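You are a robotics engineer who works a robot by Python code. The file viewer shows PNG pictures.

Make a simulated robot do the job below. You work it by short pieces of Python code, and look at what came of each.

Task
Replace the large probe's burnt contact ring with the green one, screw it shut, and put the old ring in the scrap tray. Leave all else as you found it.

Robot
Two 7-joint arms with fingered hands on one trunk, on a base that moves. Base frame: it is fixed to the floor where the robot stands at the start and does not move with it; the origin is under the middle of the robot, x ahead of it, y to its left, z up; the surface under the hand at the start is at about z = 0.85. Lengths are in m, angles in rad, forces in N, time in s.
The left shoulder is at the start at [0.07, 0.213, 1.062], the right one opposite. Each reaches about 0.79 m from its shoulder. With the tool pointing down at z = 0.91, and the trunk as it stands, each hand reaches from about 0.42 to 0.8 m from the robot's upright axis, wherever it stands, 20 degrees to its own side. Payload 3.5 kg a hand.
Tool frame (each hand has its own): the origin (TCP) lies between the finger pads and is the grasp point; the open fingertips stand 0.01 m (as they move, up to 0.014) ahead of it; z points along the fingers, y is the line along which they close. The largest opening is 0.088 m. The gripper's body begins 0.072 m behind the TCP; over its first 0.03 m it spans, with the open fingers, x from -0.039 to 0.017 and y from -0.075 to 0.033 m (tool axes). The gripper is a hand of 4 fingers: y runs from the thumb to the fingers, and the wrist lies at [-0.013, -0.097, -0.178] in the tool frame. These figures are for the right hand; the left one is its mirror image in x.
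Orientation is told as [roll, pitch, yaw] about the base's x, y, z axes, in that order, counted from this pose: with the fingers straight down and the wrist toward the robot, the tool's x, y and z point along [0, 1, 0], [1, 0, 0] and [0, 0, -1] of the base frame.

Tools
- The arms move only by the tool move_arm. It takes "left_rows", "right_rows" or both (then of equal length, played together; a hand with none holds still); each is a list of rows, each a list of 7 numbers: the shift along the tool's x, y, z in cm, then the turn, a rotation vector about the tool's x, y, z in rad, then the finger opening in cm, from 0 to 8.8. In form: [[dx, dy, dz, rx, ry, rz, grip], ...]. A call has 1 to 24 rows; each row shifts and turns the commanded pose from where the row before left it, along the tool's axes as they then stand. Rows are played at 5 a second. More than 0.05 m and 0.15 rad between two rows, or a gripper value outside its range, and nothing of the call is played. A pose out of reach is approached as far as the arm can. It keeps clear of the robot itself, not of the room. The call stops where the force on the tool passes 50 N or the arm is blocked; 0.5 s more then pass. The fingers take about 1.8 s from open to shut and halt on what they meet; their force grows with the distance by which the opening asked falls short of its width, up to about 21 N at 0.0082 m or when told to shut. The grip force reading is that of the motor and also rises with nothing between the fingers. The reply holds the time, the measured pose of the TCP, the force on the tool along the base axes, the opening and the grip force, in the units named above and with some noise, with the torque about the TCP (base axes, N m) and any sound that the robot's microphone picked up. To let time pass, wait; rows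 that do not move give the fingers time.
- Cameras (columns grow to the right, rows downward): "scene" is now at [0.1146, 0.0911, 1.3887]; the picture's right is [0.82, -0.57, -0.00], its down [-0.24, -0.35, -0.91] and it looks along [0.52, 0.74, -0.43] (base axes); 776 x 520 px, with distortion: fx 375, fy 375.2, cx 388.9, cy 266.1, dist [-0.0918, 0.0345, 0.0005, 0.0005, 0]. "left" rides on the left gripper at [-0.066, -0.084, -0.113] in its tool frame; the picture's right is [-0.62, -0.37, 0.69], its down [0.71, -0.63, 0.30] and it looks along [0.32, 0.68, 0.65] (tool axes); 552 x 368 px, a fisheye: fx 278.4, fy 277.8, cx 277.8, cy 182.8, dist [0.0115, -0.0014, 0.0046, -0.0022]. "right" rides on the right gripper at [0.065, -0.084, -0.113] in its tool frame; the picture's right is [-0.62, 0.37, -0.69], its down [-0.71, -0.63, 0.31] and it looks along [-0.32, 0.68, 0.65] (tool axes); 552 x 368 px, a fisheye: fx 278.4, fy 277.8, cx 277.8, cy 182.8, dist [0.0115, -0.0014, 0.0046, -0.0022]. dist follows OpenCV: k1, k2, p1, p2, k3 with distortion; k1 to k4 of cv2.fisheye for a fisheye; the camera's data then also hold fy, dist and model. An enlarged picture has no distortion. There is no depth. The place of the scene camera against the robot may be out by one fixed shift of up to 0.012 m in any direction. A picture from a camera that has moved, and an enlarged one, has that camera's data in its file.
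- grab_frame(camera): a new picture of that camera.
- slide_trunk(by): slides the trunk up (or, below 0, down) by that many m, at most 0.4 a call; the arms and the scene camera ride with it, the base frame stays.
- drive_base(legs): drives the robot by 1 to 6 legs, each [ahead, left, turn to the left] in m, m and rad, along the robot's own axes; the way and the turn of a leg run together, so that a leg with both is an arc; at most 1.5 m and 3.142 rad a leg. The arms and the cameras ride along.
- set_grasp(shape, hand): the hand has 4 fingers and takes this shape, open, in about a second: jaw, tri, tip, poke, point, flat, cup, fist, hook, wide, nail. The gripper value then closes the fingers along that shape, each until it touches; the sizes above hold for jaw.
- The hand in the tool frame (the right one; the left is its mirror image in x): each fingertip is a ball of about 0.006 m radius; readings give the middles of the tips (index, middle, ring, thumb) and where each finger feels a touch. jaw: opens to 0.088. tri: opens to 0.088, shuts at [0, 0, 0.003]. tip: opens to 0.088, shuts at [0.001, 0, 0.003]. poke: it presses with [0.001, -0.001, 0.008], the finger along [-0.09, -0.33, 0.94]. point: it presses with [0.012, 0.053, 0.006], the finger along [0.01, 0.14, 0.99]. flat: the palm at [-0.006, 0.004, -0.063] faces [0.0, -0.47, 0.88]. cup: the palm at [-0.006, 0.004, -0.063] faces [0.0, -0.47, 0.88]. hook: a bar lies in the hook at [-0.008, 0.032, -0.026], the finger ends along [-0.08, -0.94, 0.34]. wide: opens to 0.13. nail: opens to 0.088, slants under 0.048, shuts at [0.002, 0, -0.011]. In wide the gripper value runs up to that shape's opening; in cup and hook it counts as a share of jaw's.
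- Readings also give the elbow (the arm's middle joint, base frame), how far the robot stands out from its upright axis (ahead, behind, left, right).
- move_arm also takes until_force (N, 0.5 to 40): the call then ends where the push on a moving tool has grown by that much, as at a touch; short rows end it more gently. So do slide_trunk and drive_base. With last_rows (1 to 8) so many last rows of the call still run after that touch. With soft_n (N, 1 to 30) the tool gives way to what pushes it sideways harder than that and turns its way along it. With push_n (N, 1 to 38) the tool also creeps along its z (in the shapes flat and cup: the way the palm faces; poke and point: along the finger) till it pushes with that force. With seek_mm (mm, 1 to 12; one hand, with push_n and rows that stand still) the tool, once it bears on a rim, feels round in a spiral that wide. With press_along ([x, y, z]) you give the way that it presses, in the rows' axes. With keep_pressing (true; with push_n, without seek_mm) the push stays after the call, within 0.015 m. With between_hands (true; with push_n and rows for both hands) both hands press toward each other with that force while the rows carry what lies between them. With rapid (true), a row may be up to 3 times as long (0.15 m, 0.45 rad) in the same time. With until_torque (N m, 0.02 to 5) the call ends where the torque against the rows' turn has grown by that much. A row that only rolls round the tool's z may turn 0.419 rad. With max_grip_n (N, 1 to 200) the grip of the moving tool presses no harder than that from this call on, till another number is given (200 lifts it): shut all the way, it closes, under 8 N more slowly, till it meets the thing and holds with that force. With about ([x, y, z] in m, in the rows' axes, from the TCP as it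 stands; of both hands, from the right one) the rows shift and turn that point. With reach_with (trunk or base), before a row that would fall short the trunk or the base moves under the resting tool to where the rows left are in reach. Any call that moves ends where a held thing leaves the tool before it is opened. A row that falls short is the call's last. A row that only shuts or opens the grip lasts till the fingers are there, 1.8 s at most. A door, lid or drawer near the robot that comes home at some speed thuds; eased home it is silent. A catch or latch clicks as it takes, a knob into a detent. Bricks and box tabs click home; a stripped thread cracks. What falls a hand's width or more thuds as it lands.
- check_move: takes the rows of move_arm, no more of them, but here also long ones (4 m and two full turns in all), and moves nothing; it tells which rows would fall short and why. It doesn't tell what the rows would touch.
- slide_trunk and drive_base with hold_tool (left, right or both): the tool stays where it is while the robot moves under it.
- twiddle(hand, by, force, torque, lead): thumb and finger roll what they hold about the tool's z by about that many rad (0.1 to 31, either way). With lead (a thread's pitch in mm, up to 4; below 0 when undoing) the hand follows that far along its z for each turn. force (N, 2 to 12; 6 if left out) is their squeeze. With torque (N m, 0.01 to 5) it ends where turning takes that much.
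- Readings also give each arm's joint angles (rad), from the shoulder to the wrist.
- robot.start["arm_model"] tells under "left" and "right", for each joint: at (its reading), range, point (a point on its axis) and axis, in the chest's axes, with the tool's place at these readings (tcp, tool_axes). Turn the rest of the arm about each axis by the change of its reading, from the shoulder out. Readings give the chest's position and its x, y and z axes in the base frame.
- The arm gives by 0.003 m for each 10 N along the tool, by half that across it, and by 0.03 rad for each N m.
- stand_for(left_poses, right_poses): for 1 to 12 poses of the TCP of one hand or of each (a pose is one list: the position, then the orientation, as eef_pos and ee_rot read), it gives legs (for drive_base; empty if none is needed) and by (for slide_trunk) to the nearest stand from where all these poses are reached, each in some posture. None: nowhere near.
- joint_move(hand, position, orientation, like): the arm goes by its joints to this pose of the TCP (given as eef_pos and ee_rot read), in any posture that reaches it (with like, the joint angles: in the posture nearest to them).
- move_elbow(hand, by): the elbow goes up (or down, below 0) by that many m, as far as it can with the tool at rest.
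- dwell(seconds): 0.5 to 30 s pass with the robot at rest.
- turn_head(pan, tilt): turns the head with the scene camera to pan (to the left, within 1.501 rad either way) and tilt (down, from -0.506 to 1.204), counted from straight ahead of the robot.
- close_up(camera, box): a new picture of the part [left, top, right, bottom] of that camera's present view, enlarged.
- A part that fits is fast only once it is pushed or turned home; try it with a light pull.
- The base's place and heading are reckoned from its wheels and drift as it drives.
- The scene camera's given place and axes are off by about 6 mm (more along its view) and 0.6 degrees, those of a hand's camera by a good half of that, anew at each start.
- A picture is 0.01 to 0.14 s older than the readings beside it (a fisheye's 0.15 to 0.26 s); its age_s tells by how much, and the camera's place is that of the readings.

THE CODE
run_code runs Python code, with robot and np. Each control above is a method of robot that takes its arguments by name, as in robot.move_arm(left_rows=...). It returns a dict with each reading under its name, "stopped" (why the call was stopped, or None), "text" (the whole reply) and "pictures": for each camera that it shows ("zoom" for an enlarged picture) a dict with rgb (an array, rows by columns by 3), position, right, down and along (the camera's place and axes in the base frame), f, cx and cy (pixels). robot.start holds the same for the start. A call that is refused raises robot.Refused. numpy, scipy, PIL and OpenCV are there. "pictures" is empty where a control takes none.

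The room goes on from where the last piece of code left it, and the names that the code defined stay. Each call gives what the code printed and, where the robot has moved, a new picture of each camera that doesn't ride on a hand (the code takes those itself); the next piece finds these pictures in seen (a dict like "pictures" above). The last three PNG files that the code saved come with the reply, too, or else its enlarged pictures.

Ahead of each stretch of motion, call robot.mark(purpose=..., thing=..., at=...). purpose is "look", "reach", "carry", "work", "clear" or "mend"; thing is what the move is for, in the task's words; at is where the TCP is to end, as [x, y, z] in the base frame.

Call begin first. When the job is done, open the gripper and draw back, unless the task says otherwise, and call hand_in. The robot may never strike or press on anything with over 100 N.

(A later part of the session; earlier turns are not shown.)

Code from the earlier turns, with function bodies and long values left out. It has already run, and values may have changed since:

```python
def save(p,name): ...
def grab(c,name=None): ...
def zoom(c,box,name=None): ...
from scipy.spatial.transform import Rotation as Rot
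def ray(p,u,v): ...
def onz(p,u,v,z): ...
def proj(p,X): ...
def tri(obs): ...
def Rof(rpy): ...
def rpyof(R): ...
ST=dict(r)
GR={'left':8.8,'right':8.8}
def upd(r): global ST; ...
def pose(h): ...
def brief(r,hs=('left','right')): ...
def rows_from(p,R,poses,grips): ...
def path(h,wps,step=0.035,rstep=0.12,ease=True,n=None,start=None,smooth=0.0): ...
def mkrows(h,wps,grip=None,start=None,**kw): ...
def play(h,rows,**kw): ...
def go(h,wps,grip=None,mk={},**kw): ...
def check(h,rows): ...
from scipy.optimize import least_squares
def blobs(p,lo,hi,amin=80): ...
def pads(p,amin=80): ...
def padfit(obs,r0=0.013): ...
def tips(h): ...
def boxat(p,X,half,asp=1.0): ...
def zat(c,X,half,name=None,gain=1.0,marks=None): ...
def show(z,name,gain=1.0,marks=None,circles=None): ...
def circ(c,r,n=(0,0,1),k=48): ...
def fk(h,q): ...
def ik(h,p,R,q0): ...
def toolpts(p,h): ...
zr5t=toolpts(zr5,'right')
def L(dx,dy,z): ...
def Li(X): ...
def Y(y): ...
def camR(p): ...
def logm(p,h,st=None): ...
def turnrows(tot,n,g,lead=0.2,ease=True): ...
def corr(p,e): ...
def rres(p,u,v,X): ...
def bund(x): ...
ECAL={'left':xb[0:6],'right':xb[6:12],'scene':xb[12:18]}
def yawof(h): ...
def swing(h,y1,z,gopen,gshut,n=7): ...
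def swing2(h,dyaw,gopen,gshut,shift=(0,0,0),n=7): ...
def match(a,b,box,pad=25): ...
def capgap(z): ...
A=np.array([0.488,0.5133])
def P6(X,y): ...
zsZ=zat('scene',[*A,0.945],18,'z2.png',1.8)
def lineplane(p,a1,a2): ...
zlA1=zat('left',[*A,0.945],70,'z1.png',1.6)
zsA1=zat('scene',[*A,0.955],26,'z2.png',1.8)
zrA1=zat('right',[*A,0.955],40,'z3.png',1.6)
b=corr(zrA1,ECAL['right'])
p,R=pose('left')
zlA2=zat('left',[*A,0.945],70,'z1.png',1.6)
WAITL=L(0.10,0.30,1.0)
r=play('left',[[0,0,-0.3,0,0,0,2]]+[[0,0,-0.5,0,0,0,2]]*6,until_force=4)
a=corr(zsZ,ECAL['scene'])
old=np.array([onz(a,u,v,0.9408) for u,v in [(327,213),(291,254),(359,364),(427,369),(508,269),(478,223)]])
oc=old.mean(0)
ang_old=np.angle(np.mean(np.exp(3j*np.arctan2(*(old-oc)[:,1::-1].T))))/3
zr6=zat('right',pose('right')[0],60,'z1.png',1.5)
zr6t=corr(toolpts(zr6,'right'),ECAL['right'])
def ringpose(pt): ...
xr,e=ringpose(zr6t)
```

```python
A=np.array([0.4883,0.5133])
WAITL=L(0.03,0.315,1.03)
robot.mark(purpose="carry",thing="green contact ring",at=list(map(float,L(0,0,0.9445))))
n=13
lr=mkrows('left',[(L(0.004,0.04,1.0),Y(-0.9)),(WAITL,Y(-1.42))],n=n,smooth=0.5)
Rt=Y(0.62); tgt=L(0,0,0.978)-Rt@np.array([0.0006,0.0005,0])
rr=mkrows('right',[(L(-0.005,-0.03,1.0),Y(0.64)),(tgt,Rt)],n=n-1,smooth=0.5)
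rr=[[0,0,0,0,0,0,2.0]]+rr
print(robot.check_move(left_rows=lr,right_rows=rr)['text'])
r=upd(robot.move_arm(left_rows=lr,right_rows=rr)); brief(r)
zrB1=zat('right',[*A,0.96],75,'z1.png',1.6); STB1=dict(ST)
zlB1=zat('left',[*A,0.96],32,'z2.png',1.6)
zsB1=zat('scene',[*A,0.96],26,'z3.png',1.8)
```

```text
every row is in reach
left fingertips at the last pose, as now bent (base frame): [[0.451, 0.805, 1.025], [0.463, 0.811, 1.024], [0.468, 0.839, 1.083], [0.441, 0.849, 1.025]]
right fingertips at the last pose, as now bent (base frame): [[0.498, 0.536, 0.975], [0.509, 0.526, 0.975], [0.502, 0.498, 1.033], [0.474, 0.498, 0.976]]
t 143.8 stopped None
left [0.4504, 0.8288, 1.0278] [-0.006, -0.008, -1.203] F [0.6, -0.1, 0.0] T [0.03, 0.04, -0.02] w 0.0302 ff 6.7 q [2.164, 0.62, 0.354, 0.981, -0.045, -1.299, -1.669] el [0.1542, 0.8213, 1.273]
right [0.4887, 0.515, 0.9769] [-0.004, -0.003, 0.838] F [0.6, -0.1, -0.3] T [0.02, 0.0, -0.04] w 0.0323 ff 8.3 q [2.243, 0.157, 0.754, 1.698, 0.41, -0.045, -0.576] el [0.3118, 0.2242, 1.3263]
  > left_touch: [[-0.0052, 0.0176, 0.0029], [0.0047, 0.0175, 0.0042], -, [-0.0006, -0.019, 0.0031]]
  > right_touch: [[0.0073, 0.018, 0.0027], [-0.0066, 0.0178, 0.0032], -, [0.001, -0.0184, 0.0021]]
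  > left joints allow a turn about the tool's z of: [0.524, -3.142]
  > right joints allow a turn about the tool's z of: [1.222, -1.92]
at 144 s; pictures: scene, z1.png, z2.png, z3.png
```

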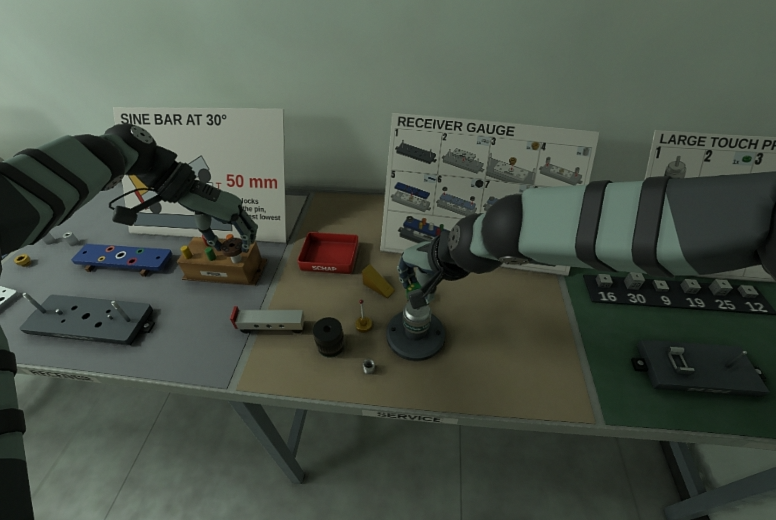

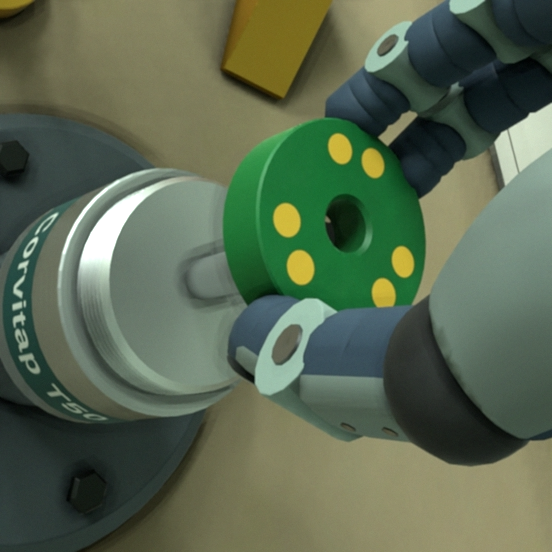

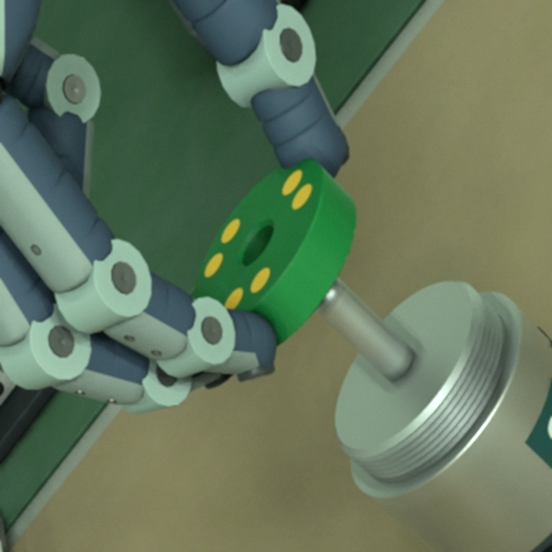

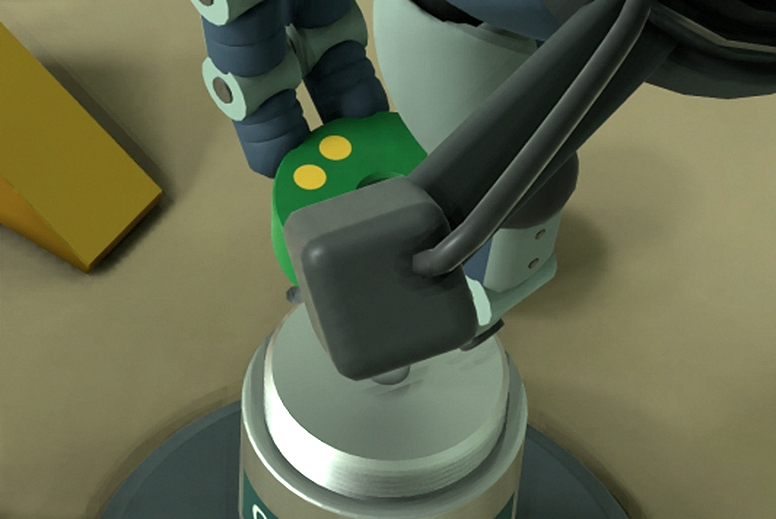

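```python
b=corr(zrB1,ECAL['right']); c=corr(zlB1,ECAL['left'])
hole=tri([(b,348,224),(c,258,244)]); base=tri([(b,207,277),(c,398,362)]); print(hole,base, (hole[0]-base[0])*1000)
# sideways miss of the hole from the vertical through the post foot, in each view
def miss(p,uv_top,X):
    o,d=ray(p,*uv_top); n=np.cross(d,[0,0,1.]); n/=np.linalg.norm(n); return n[:2], float(n@(o-X))
X0=base[0]
def rel(views):
    M=[];y=[]
    for p,top,foot in views:
        n,m1=miss(p,top,X0); o,d=ray(p,*foot); n2,m0=miss(p,foot,X0); M.append(n); y.append(m1-m0)
    return np.linalg.lstsq(np.array(M),np.array(y),rcond=None)[0]*1000,np.array(y)*1000,np.array(M)
print(rel([(b,(348,224),(207,277)),(c,(258,244),(398,362))]))
Cs=[(X0,0.0039),(X0,0.0205),(X0+[0,0,0.024],0.0039),(np.r_[X0[:2],hole[0][2]],0.0183),(np.r_[X0[:2],hole[0][2]],0.0051)]
show(b,'z1.png',1.5,circles=Cs); show(c,'z2.png',1.5,circles=Cs)
```

```text
(array([0.4894, 0.5151, 0.9729]), array([0.0016, 0.0016])) (array([0.4886, 0.5123, 0.9308]), array([0.0017, 0.0017])) [ 0.8325  2.7606 42.0857]
(array([1.0446, 2.7748]), array([-2.5312, -1.8802]), array([[ 0.1865, -0.9825],
       [-0.9471, -0.3211]]))
at 144 s; pictures: z1.png, z2.png
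```

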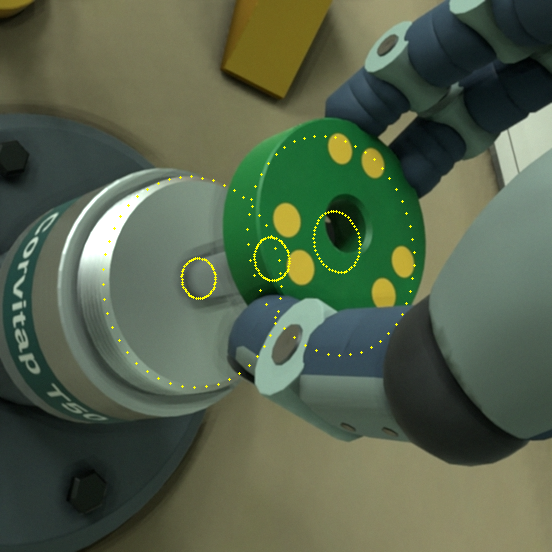

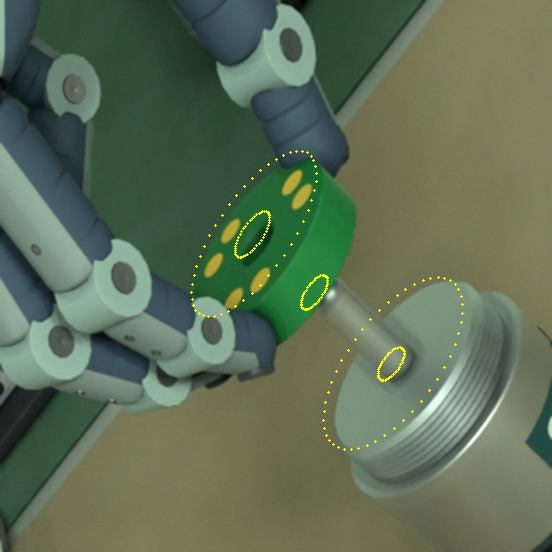

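```python
def relrows(h,deltas,g=None):
    R=pose(h)[1]; R=Rof([0,0,ST[h+'_ee_rot'][2]])
    return [[*map(float,R.T@np.array(d,float)/10),0,0,0,GR[h] if g is None else g] for d in deltas]   # deltas in mm, base axes
rows=relrows('right',[(-0.5,-1.8,-2),(-0.4,-1.1,-2)]+[(0,0,-3)]*3+[(0,0,-4)]*4+[(0,0,-2.5)]*3)
r=play('right',rows,until_force=3); brief(r,('right',))
zrB2=zat('right',[*A,0.945],75,'z1.png',1.6)
zlB2=zat('left',[*A,0.945],32,'z2.png',1.6)
```

```text
t 147.0 stopped stopped in row 12 (right hand): the force on the tool changed by as much as was asked; the commanded pose now lies on the row's line, as far along as the tool got
right [0.4881, 0.5132, 0.9445] [-0.004, -0.001, 0.838] F [-0.7, -0.2, 1.4] T [0.0, 0.01, 0.03] w 0.0311 ff 7.6 q [2.176, 0.145, 0.724, 1.7, 0.375, 0.021, -0.59] el [0.3203, 0.2345, 1.309]
  > left_touch: [[-0.0047, 0.0184, 0.0031], [0.0047, 0.0168, 0.0042], -, [-0.0002, -0.0196, 0.0031]]
  > right_touch: [[0.0057, 0.0183, 0.0038], [-0.0067, 0.0183, 0.003], -, [0.0013, -0.0179, 0.0032]]
  > right joints allow a turn about the tool's z of: [1.222, -1.92]
  > stopped in row 12 (right hand): the force on the tool changed by as much as was asked; the commanded pose now lies on the row's line, as far along as the tool got
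at 147 s; pictures: scene, z1.png, z2.png
```

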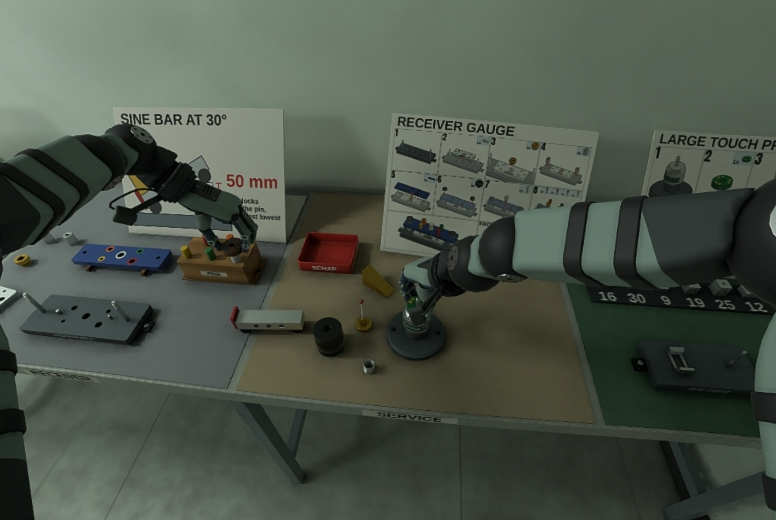

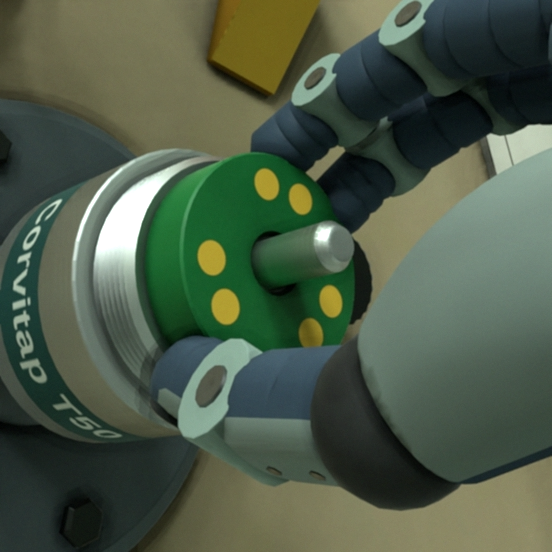

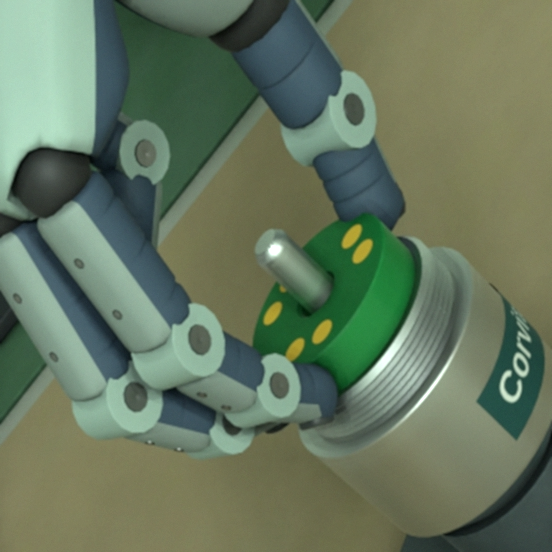

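```python
zrB2t=toolpts(zrB2,'right'); STB2=dict(ST)
CARX=np.array([0.4778,0.6143])
robot.mark(purpose="clear",thing="green contact ring",at=list(map(float,L(0,0,0.975))))
r=play('right',[[0,0,0,0,0,0,4.7],[0,0,-0.8,0,0,0,4.7],[0,0,-1.8,0,0,0,4.7]])
robot.mark(purpose="reach",thing="stylus carrier",at=[*map(float,CARX),0.87])
wps=[(L(0.002,0.02,0.988),Y(0.58)),(np.r_[CARX+[0,-0.012],0.975],Y(0.42)),(np.r_[CARX,0.95],Y(0.4)),(np.r_[CARX,0.886],Y(0.4))]
r=go('right',wps,step=0.02,smooth=0.4,grip=3.0); print(r['right_fingertips'])
zrC1=zat('right',[*CARX,0.875],65,'z1.png',1.6); STC1=dict(ST)
zlC1=zat('left',[*CARX,0.89],32,'z2.png',1.6)
zsC1=zat('scene',[*A,0.945],22,'z3.png',1.8)
```

```text
t 151.7 stopped None
right [0.4774, 0.6152, 0.8851] [0.003, 0.008, 0.624] F [-0.3, -0.8, -0.3] T [-0.04, 0.01, -0.03] w 0.0296 ff 0.1 q [1.977, -0.248, 0.747, 1.335, 0.538, 0.04, -0.251] el [0.3091, 0.3476, 1.2495]
  > left_touch: [[-0.0059, 0.0185, 0.0028], [0.005, 0.0176, 0.0034], -, [0.0003, -0.0195, 0.0031]]
  > right joints allow a turn about the tool's z of: [0.349, -1.396]
[[0.0078, 0.0206, 0.0024], [-0.0067, 0.021, 0.0042], [-0.0203, -0.0062, -0.0461], [-0.0005, -0.021, 0.0027]]
at 152 s; pictures: scene, z1.png, z2.png, z3.png
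```

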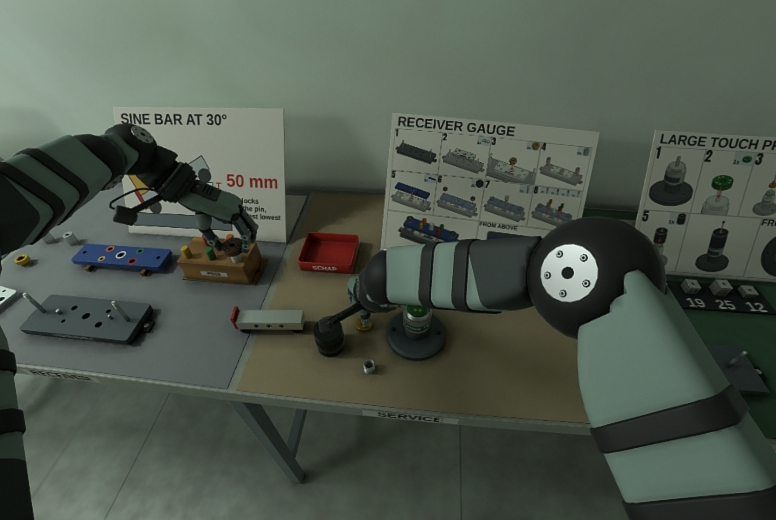

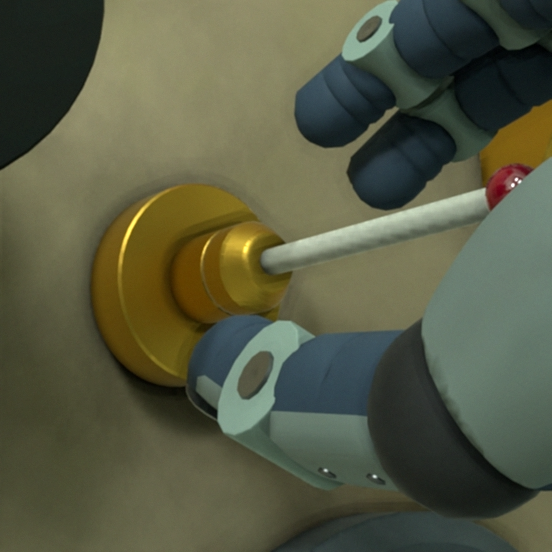

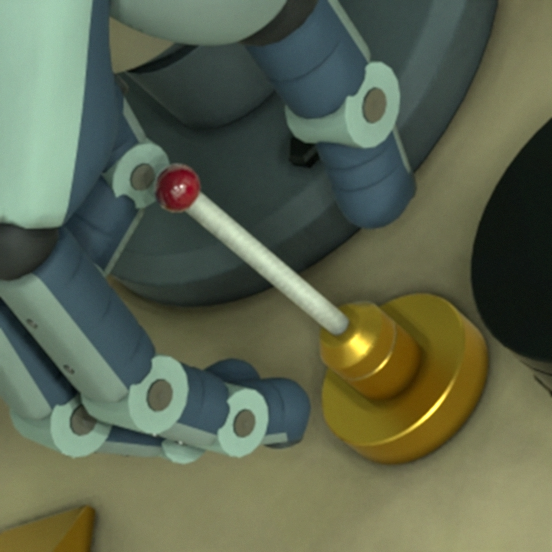

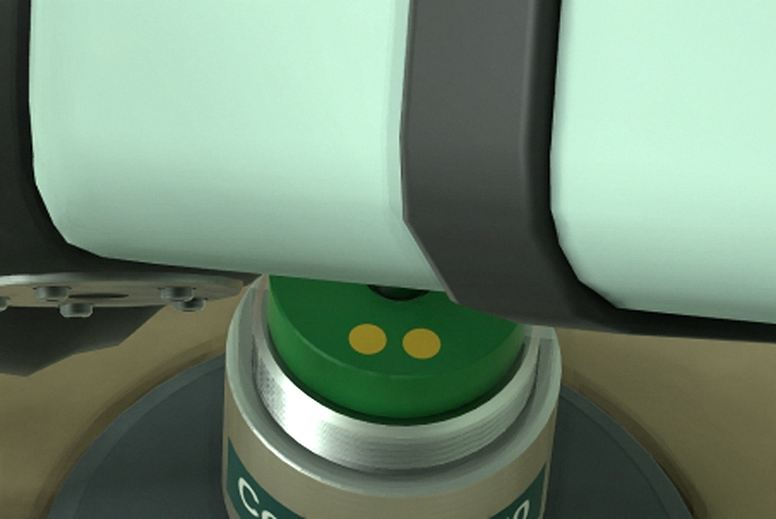

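```python
b=corr(zrC1,ECAL['right']); c=corr(zlC1,ECAL['left']); p,R=pose('right')
for n,X in(('index',tri([(b,331,110),(c,277,411)])),('thumb',tri([(b,234,362),(c,378,193)])),('ball',tri([(b,514,190),(c,178,188)])),('stembase',tri([(b,270,261),(c,339,325)]))): print(n,R.T@(X[0]-p)*1000,X[0],X[1])
```

```text
index [ 6.5038 21.5013  4.9505] [0.491 0.633 0.88 ] [0.0002 0.0002]
thumb [  0.32   -21.1689   4.1467] [0.46   0.6031 0.8811] [0.0003 0.0003]
ball [ -1.3936   0.0486 -34.0866] [0.4785 0.6142 0.9192] [0.0001 0.0001]
stembase [-2.5028  0.7838 15.215 ] [0.4794 0.6136 0.8699] [0.0004 0.0004]
at 152 s; pictures: none, as the robot has not moved
```

```python
r=play('right',[[-0.08,0.02,0.5,0,0,0,2.6],[-0.08,0.02,0.5,0,0,0,2.6],[-0.03,0,0.45,0,0,0,2.6],[0,0,0.3,0,0,0,2.6],[0,0,0.17,0,0,0,2.6]],until_force=2); brief(r,('right',))
zlC2=zat('left',[*CARX,0.885],32,'z3.png',1.6)
if not r['stopped']:
    r=play('right',[[0,0,0,0,0,0,0.0]],max_grip_n=7); brief(r,('right',)); print(r['right_fingertips'])
zrC3=zat('right',[*CARX,0.868],65,'z1.png',1.6); STC3=dict(ST)
zlC3=zat('left',[*CARX,0.885],32,'z2.png',1.6)
```

```text
t 153.1 stopped None
right [0.481, 0.6134, 0.8652] [0.003, 0.008, 0.624] F [-0.4, 0.3, 0.7] T [-0.01, -0.02, -0.02] w 0.0265 ff 0.1 q [1.93, -0.258, 0.719, 1.311, 0.517, 0.063, -0.26] el [0.3104, 0.3476, 1.2345]
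  > left_touch: [[-0.0058, 0.0181, 0.0035], [0.005, 0.0169, 0.0046], -, [-0.0001, -0.0183, 0.0039]]
  > right joints allow a turn about the tool's z of: [0.524, -1.396]
t 154.0 stopped None
right [0.4791, 0.6136, 0.8677] [0.003, 0.006, 0.624] F [0.9, 0.5, 2.8] T [0.01, -0.02, 0.01] w 0.0195 ff 5.3 q [1.934, -0.258, 0.721, 1.312, 0.517, 0.063, -0.258] el [0.3119, 0.3487, 1.2376]
  > left_mean force: [-0.18, -0.22, -0.38]
  > left_touch: [[-0.0067, 0.0181, 0.0029], [0.0051, 0.0167, 0.0043], -, [0.0002, -0.0195, 0.0025]]
  > right_mean force: [0.25, 0.06, 1.32]
  > right_touch: [[0.0053, 0.0129, 0.0093], [-0.003, 0.0141, 0.0089], -, [-0.0021, -0.0164, 0.009]]
  > right joints allow a turn about the tool's z of: [0.524, -1.396]
[[0.0069, 0.0134, 0.0032], [-0.0069, 0.016, 0.0027], [-0.0211, -0.0064, -0.0474], [0.0006, -0.0163, 0.0024]]
at 154 s; pictures: scene, z3.png, z1.png, z2.png
```

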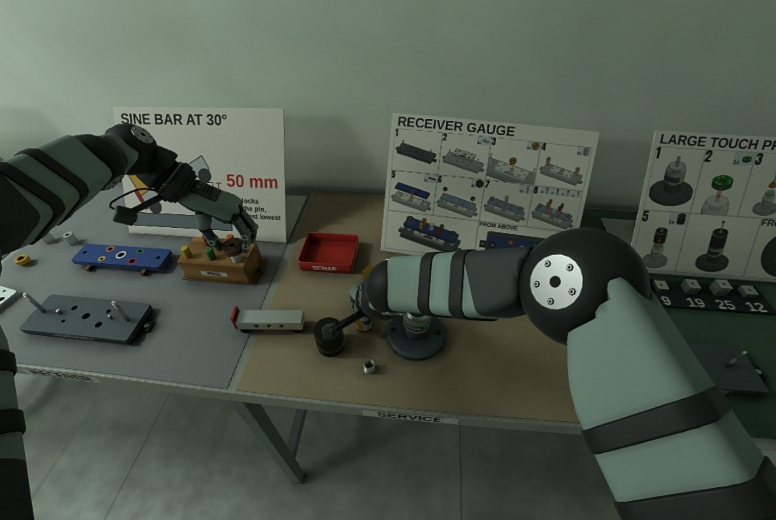

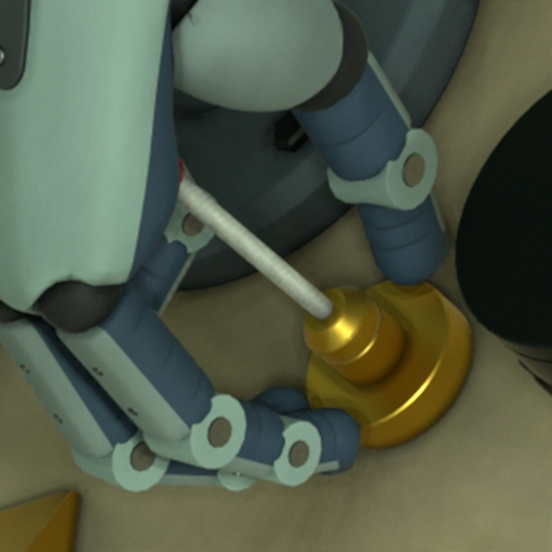

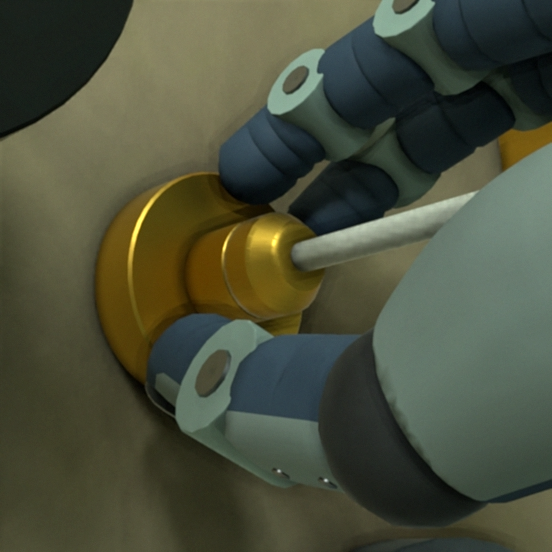

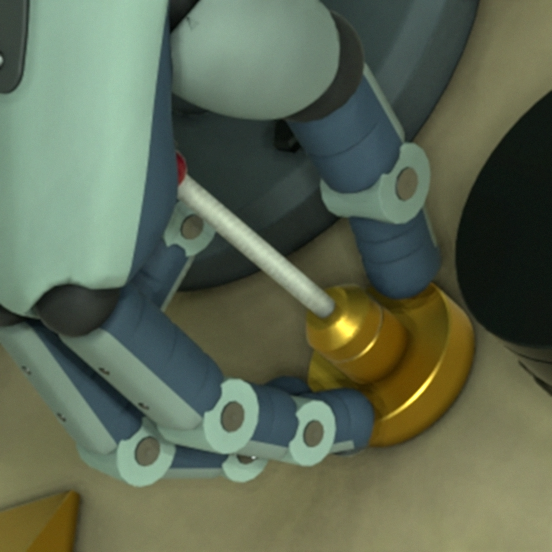

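```python
robot.mark(purpose="mend",thing="stylus carrier",at=[*map(float,CARX),0.8695])
r=play('right',[[0,0,-0.33,0,0,0,2.4],[0,0,0,0,0,0,0.0]],max_grip_n=7); brief(r,('right',)); print(r['right_fingertips'])
zrC4=zat('right',[*CARX,0.868],65,'z1.png',1.6); STC4=dict(ST)
zlC4=zat('left',[*CARX,0.885],32,'z2.png',1.6)
```

```text
t 154.9 stopped None
right [0.4799, 0.6131, 0.8697] [0.003, 0.008, 0.624] F [0.4, -0.2, -0.5] T [0.02, -0.04, -0.02] w 0.0165 ff 3.3 q [1.939, -0.257, 0.724, 1.316, 0.52, 0.059, -0.257] el [0.3109, 0.3504, 1.238]
  > left_touch: [[-0.0062, 0.0188, 0.0032], [0.0049, 0.0172, 0.0037], -, [0.0006, -0.0191, 0.0028]]
  > right_touch: [[0.0052, 0.0085, 0.0015], [-0.0032, 0.0084, 0.0014], -, [-0.0001, -0.0046, 0.0006]]
  > right joints allow a turn about the tool's z of: [0.524, -1.396]
[[0.0074, 0.0108, 0.0031], [-0.0074, 0.0118, 0.0019], [-0.0213, -0.0054, -0.0507], [0.0007, -0.01, 0.0016]]
at 155 s; pictures: scene, z1.png, z2.png
```

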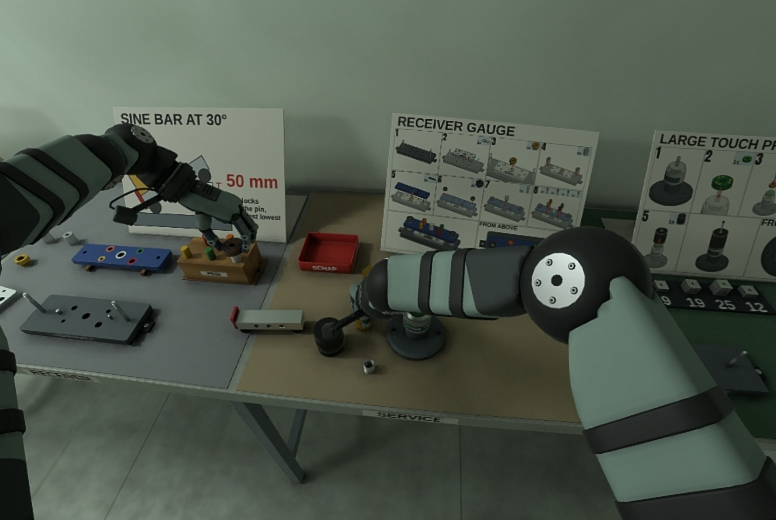

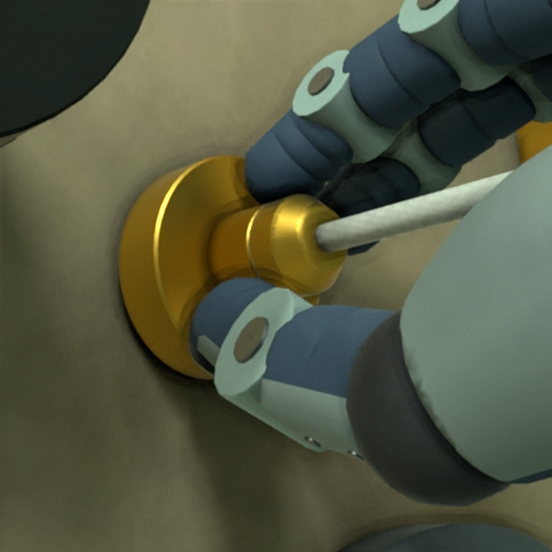

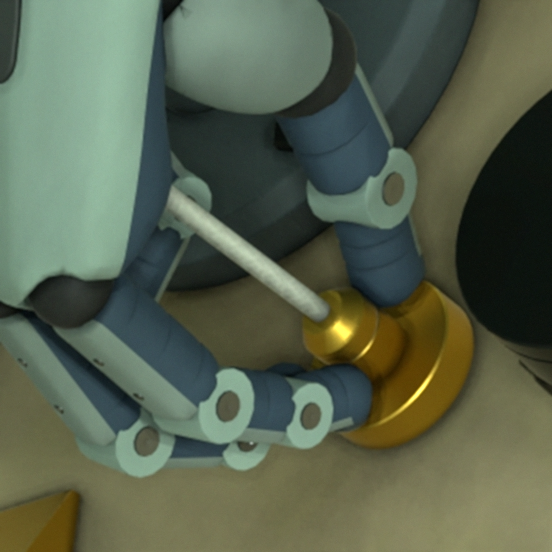

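```python
def stemdir(b,c,b1,b2,c1,c2):
    n1=lineplane(b,b1,b2); n2=lineplane(c,c1,c2); d=np.cross(n1,n2); d/=np.linalg.norm(d); return d*np.sign(d[2])
print(stemdir(corr(zrC1,ECAL['right']),corr(zlC1,ECAL['left']),(514,190),(270,261),(178,188),(339,325)))
print(stemdir(corr(zrC4,ECAL['right']),corr(zlC4,ECAL['left']),(480,196),(325,237),(175,201),(319,311)))
r=play('right',[[0,0,0,0,0,0,0.0]]*3,max_grip_n=7); brief(r,('right',)); print(r['right_fingertips'])
zrC5=zat('right',[*CARX,0.868],65,'z1.png',1.6); STC5=dict(ST)
zlC5=zat('left',[*CARX,0.885],32,'z2.png',1.6)
```

```text
[-0.0131  0.0136  0.9998]
[ 0.0383 -0.0137  0.9992]
t 156.0 stopped None
right [0.4801, 0.6133, 0.8698] [0.003, 0.008, 0.624] F [0.9, 0.2, -0.8] T [-0.03, -0.01, 0.03] w 0.0089 ff 4.6 q [1.939, -0.257, 0.724, 1.314, 0.52, 0.059, -0.258] el [0.3109, 0.3504, 1.238]
  > left_mean force: [-0.02, -0.22, -0.16]
  > left_touch: [[-0.0053, 0.0175, 0.004], [0.0057, 0.0164, 0.0035], -, [-0.0011, -0.0192, 0.003]]
  > right_mean force: [-0.1, 0.27, 0.09]
  > right_touch: [[0.0048, 0.0066, 0.003], [-0.0031, 0.0072, 0.0028], -, [0.0, -0.0059, 0.0019]]
  > right joints allow a turn about the tool's z of: [0.524, -1.396]
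[[0.0079, 0.009, 0.0031], [-0.0068, 0.0097, 0.0026], [-0.0207, -0.0048, -0.0505], [0.0003, -0.0105, 0.0019]]
at 156 s; pictures: scene, z1.png, z2.png
```

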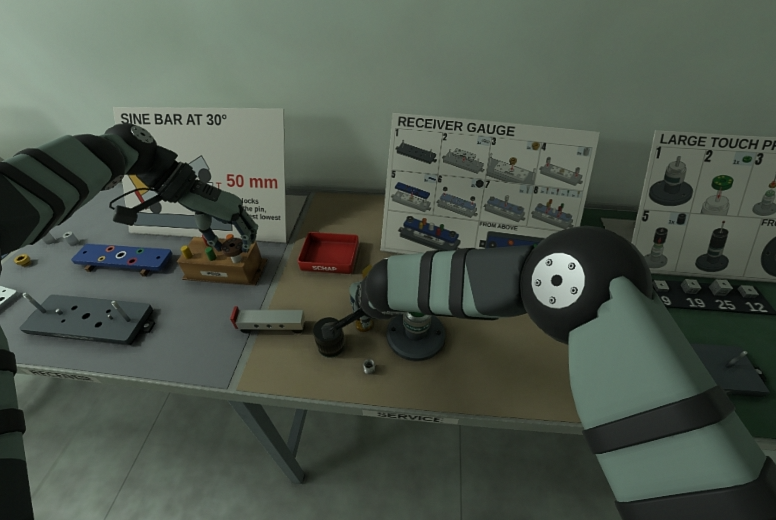

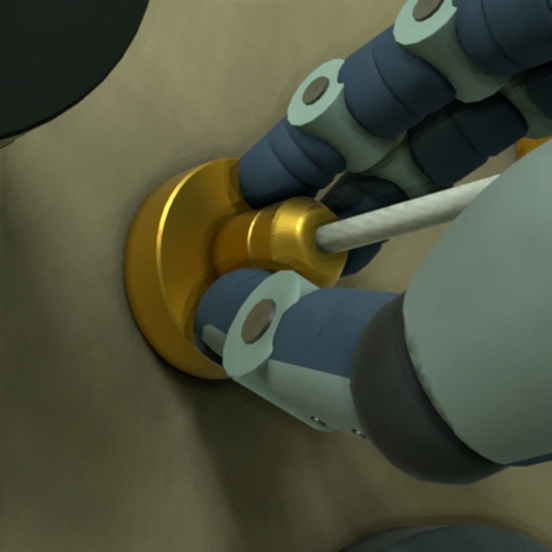

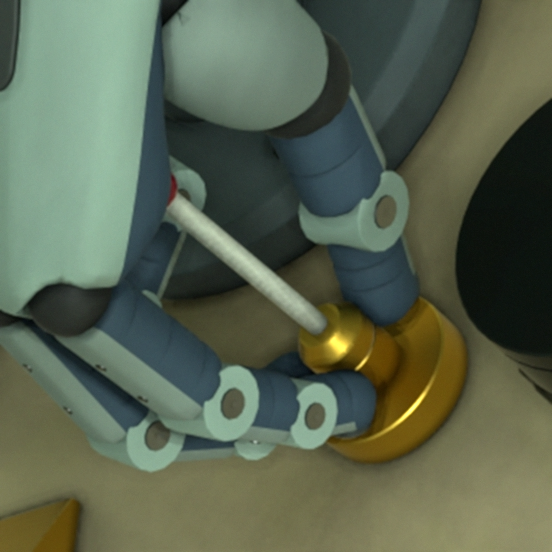

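```python
A=np.array([0.4884,0.5135])
robot.mark(purpose="carry",thing="stylus carrier",at=list(map(float,L(0,0,0.9635))))
p,R=pose('right')
wps=[(np.r_[p[:2],0.95],Y(0.42)),(L(0.008,0.07,0.998),Y(0.5)),(L(0.0,0.01,0.998),Y(0.62)),(L(-0.0005,-0.0005,0.986),Y(0.62))]
r=go('right',wps,step=0.02,smooth=0.5); print(r['right_fingertips'])
zrD1=zat('right',[*A,0.965],75,'z1.png',1.6); STD1=dict(ST)
zlD1=zat('left',[*A,0.985],42,'z2.png',1.6)
```

```text
t 159.1 stopped None
right [0.4847, 0.5138, 0.9862] [0.002, -0.002, 0.839] F [0.0, 0.6, -0.5] T [-0.04, 0.01, 0.0] w 0.0068 ff 4.5 q [2.278, 0.157, 0.74, 1.714, 0.393, -0.063, -0.555] el [0.3058, 0.2243, 1.3341]
  > left_touch: [[-0.0049, 0.0181, 0.0037], [0.0051, 0.017, 0.0043], -, [0.0008, -0.0187, 0.0033]]
  > right_touch: [[0.0055, 0.0056, 0.0013], [-0.0042, 0.0059, 0.0022], -, [0.0013, -0.0056, 0.0024]]
  > right joints allow a turn about the tool's z of: [1.222, -1.92]
[[0.0075, 0.0093, 0.0027], [-0.0068, 0.0092, 0.0028], [-0.0208, -0.0039, -0.053], [0.0009, -0.01, 0.0028]]
at 159 s; pictures: scene, z1.png, z2.png
```

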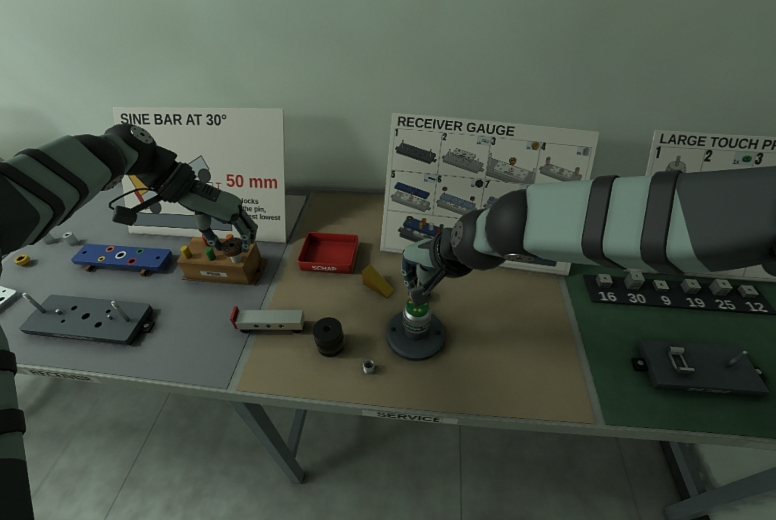

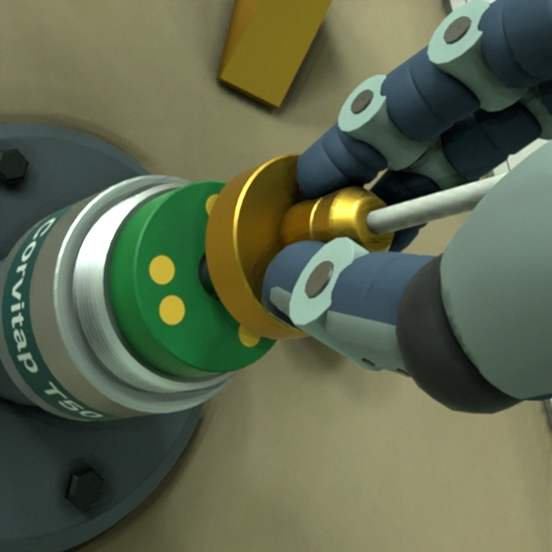

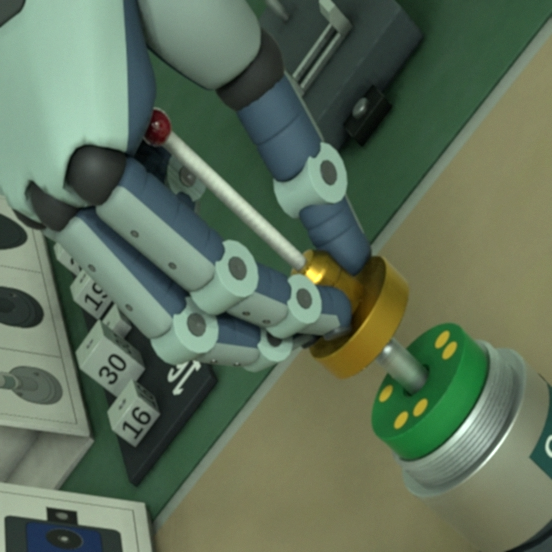

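```python
b=corr(zrD1,ECAL['right']); c=corr(zlD1,ECAL['left'])
d=stemdir(b,c,(480,193),(375,221),(157,128),(302,265)); sb=tri([(b,375,221),(c,302,265)]); print(d,sb)
pb=blobs(zrD1,(20,150,120),(32,255,255),150); print(pb)
pad1=tri([(b,162,270),(c,449,350)]); pad2=tri([(b,172,310),(c,442,339)]); print(pad1,pad2)
foot=onz(c,414,378,pad1[0][2]); print('foot by left',foot)
# hole centre from the near pad pair
m=(pad1[0]+pad2[0])/2; t=pad1[0]-pad2[0]; t[2]=0; t/=np.linalg.norm(t); nn=np.array([t[1],-t[0],0]); hc=m+nn*0.0132*np.cos(0.295); print('hole by pads',hc)
bot=sb[0]-d*0.027; print('bore mouth',bot,(bot-hc)*1000)
Cs=[(hc,0.0183),(hc,0.0051),(hc+[0,0,0.015],0.0025),(bot,0.0152,d),(bot+d*0.009,0.0152,d)]
show(b,'z1.png',1.5,circles=Cs); show(c,'z2.png',1.5,circles=Cs)
```

```text
[ 0.0052 -0.0163  0.9999] (array([0.4866, 0.514 , 0.9882]), array([0.0018, 0.0018]))
[(array([244.8885, 194.8514]), np.int32(296)), (array([344.2067, 209.1747]), np.int32(624)), (array([161.5261, 269.3783]), np.int32(460)), (array([171.4915, 309.5791]), np.int32(468))]
(array([0.4754, 0.5142, 0.94  ]), array([0.0017, 0.0017])) (array([0.4769, 0.5066, 0.94  ]), array([0.0018, 0.0018]))
foot by left [0.4871 0.5132 0.94  ]
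hole by pads [0.4886 0.5129 0.94  ]
bore mouth [0.4864 0.5144 0.9612] [-2.1696  1.5622 21.2092]
at 159 s; pictures: z1.png, z2.png
```

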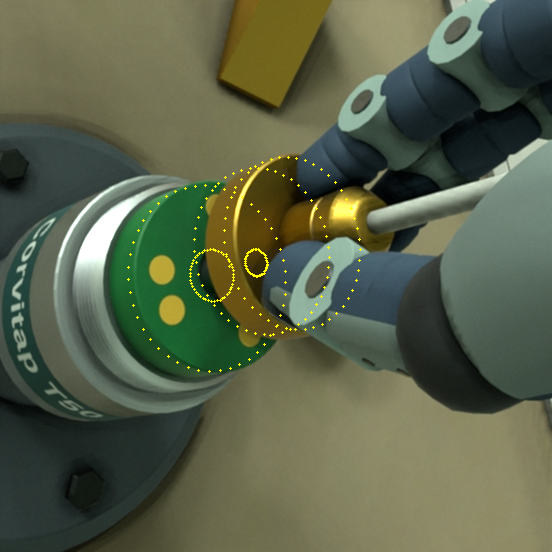

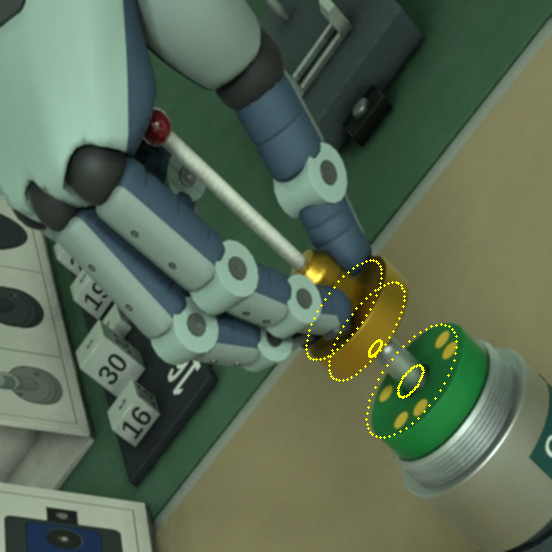

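```python
X0=hc
hb=proj(b,onz(b,166.5,289.5,0.9425)+nn*0.01263)[0]; print(hb)
o=rel([(b,(375,221),tuple(hb)),(c,(302,265),(414,378))]); print(o, o[0]-d[:2]*27)
z=zat('left',[*A,0.965],20); show(z,'z2.png',1.5); zlD2=z
```

```text
[220.907  273.3977]
(array([-1.8699,  1.0172]), array([-1.3645,  1.4576]), array([[ 0.1963, -0.9805],
       [-0.9498, -0.313 ]])) [-2.0097  1.4564]
at 159 s; pictures: z2.png
```

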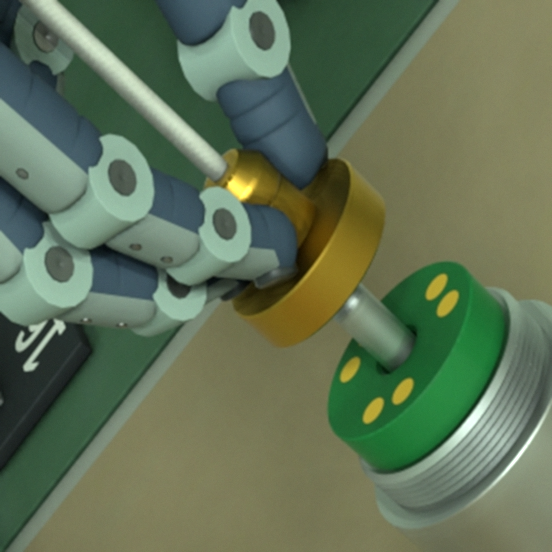

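```python
rows=relrows('right',[(1.3,-0.9,-1.5),(0.7,-0.5,-1.5)]+[(0,0,-2.5)]*3+[(0,0,-3)]*3+[(0,0,-2)]*3)
r=play('right',rows,until_force=2.5); brief(r,('right',))
zrD3=zat('right',[*A,0.955],75,'z1.png',1.6)
zlD3=zat('left',[*A,0.975],42,'z2.png',1.6)
```

```text
t 161.8 stopped stopped in row 11 (right hand): the force on the tool changed by as much as was asked; the commanded pose now lies on the row's line, as far along as the tool got
right [0.4876, 0.5115, 0.9633] [0.002, -0.002, 0.839] F [-1.4, 0.4, -0.4] T [0.05, 0.01, -0.01] w 0.0079 ff 5.9 q [2.231, 0.148, 0.719, 1.709, 0.37, -0.021, -0.569] el [0.3141, 0.2264, 1.3229]
  > left_touch: [[-0.0049, 0.0181, 0.0035], [0.0051, 0.0175, 0.004], -, [0.0003, -0.0196, 0.0035]]
  > right_touch: [[0.0047, 0.0061, 0.0026], [-0.0034, 0.006, 0.0025], -, [0.0015, -0.0074, 0.0014]]
  > right joints allow a turn about the tool's z of: [1.222, -1.92]
  > stopped in row 11 (right hand): the force on the tool changed by as much as was asked; the commanded pose now lies on the row's line, as far along as the tool got
at 162 s; pictures: scene, z1.png, z2.png
```

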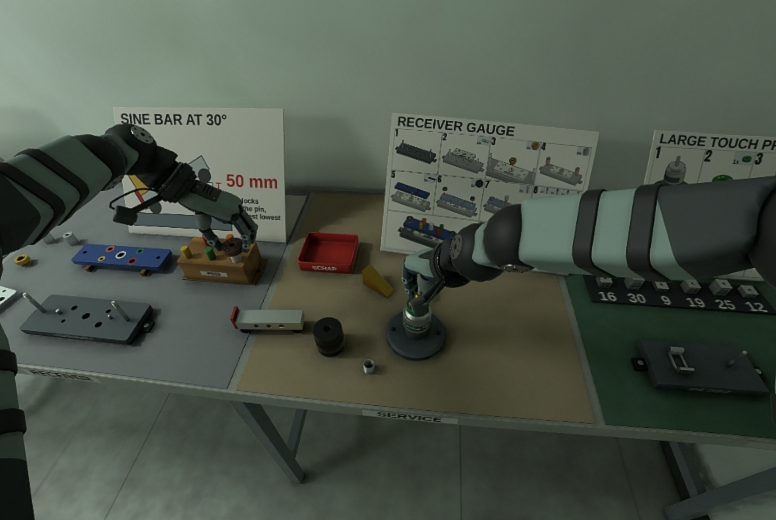

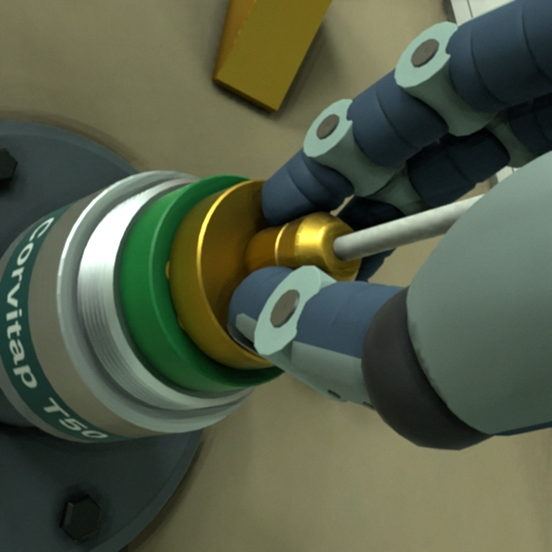

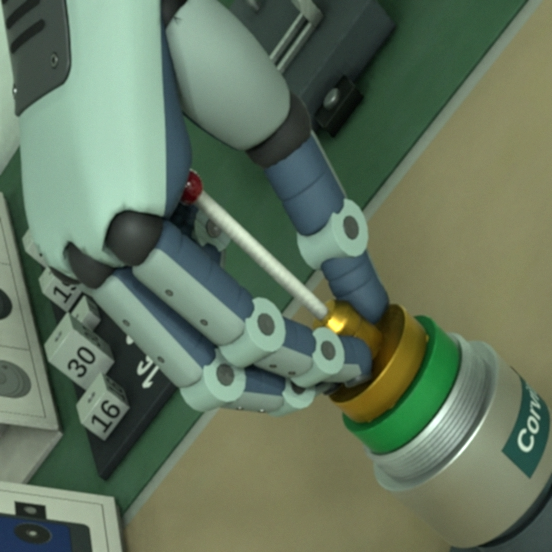

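```python
SPX=np.array([0.393,0.5716])
robot.mark(purpose="clear",thing="stylus carrier",at=list(map(float,L(0,0,1.045))))
r=play('right',[[0,0,0,0,0,0,3.0],[0,0,-0.8,0,0,0,3.3],[0,0,-1.8,0,0,0,3.3],[0,0,-2.2,0,0,0,3.3],[0,0,-2.2,0,0,0,3.3],[0,0,-1.2,0,0,0,3.3]])
robot.mark(purpose="reach",thing="spring",at=[*map(float,SPX),0.864])
wps=[(L(-0.035,0.035,1.047),Y(0.52)),(np.r_[SPX+[0.008,-0.005],0.985],Y(0.4)),(np.r_[SPX,0.93],Y(0.35)),(np.r_[SPX,0.882],Y(0.35))]
r=go('right',wps,step=0.024,smooth=0.5,grip=3.3); print(r['right_fingertips'])
zrE1=zat('right',[*SPX,0.868],65,'z1.png',1.6); STE1=dict(ST)
zlE1=zat('left',[*SPX,0.875],26,'z2.png',1.6)
zlE2=zat('left',[*A,0.975],36,'z3.png',1.6)
```

```text
t 167.4 stopped None
right [0.3942, 0.572, 0.8818] [-0.004, -0.005, 0.574] F [0.7, -0.4, 0.2] T [0.03, 0.0, 0.03] w 0.033 ff 0.2 q [2.136, -0.237, 0.792, 1.799, 0.627, 0.295, 0.068] el [0.2919, 0.3397, 1.2922]
  > left_touch: [[-0.0059, 0.0171, 0.0051], [0.0047, 0.0169, 0.004], -, [0.001, -0.019, 0.0025]]
  > right joints allow a turn about the tool's z of: [0.349, -2.618]
[[0.007, 0.0234, 0.0031], [-0.0068, 0.0225, 0.0033], [-0.0204, -0.0058, -0.0471], [-0.0001, -0.0233, 0.0022]]
at 167 s; pictures: scene, z1.png, z2.png, z3.png
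```

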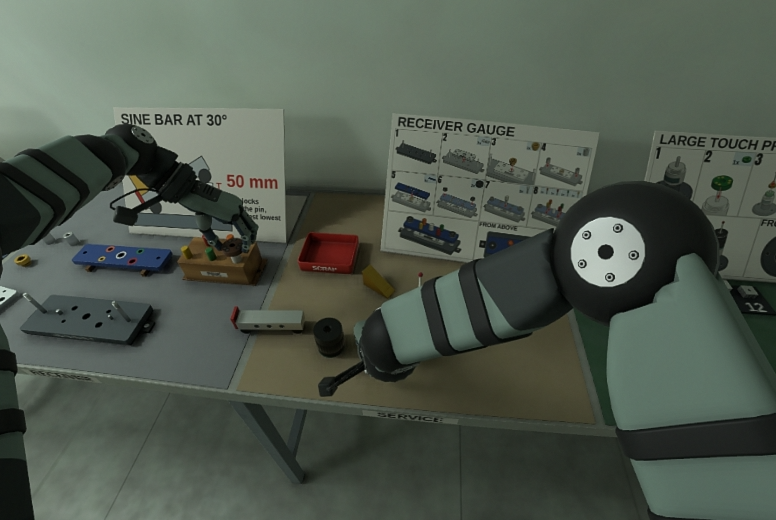

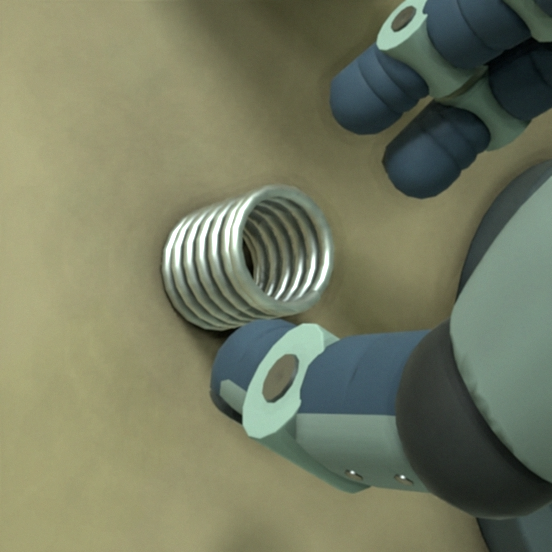

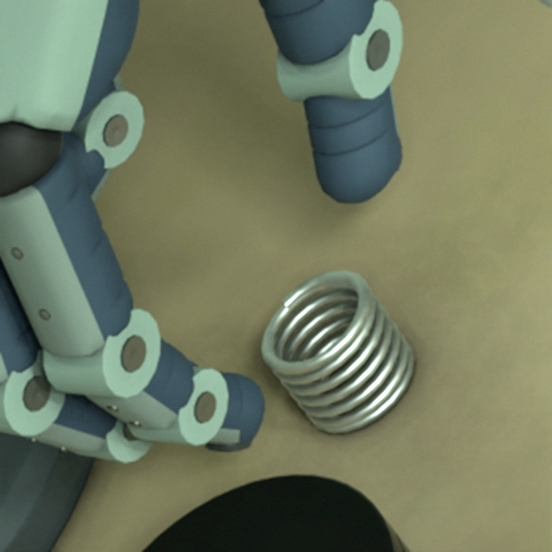

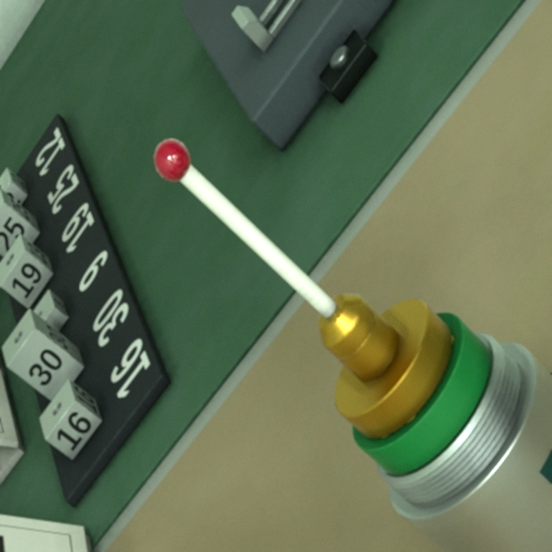

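```python
b=corr(zrE1,ECAL['right']); c=corr(zlE1,ECAL['left']); p,R=pose('right')
for n,X in(('index',tri([(b,366,98),(c,226,411)])),('thumb',tri([(b,257,366),(c,357,163)])),('spring top',tri([(b,283,250),(c,317,323)]))): print(n,R.T@(X[0]-p)*1000,X[0],X[1])
zo=zat('left',pose('left')[0],70,'z1.png',1.8); zot=toolpts(zo,'left')
show(zlA2,'z2.png',1.6)
zo2=zat('scene',pose('left')[0],20,'z3.png',2.0)
```

```text
index [ 6.7413 24.2886  6.6516] [0.411  0.5908 0.8752] [0.0012 0.0012]
thumb [  0.2162 -21.9436   6.4848] [0.3757 0.5603 0.8752] [0.001 0.001]
spring top [ 0.8074  0.3979 18.1421] [0.3942 0.5729 0.8637] [0.0019 0.0019]
at 167 s; pictures: z1.png, z2.png, z3.png
```

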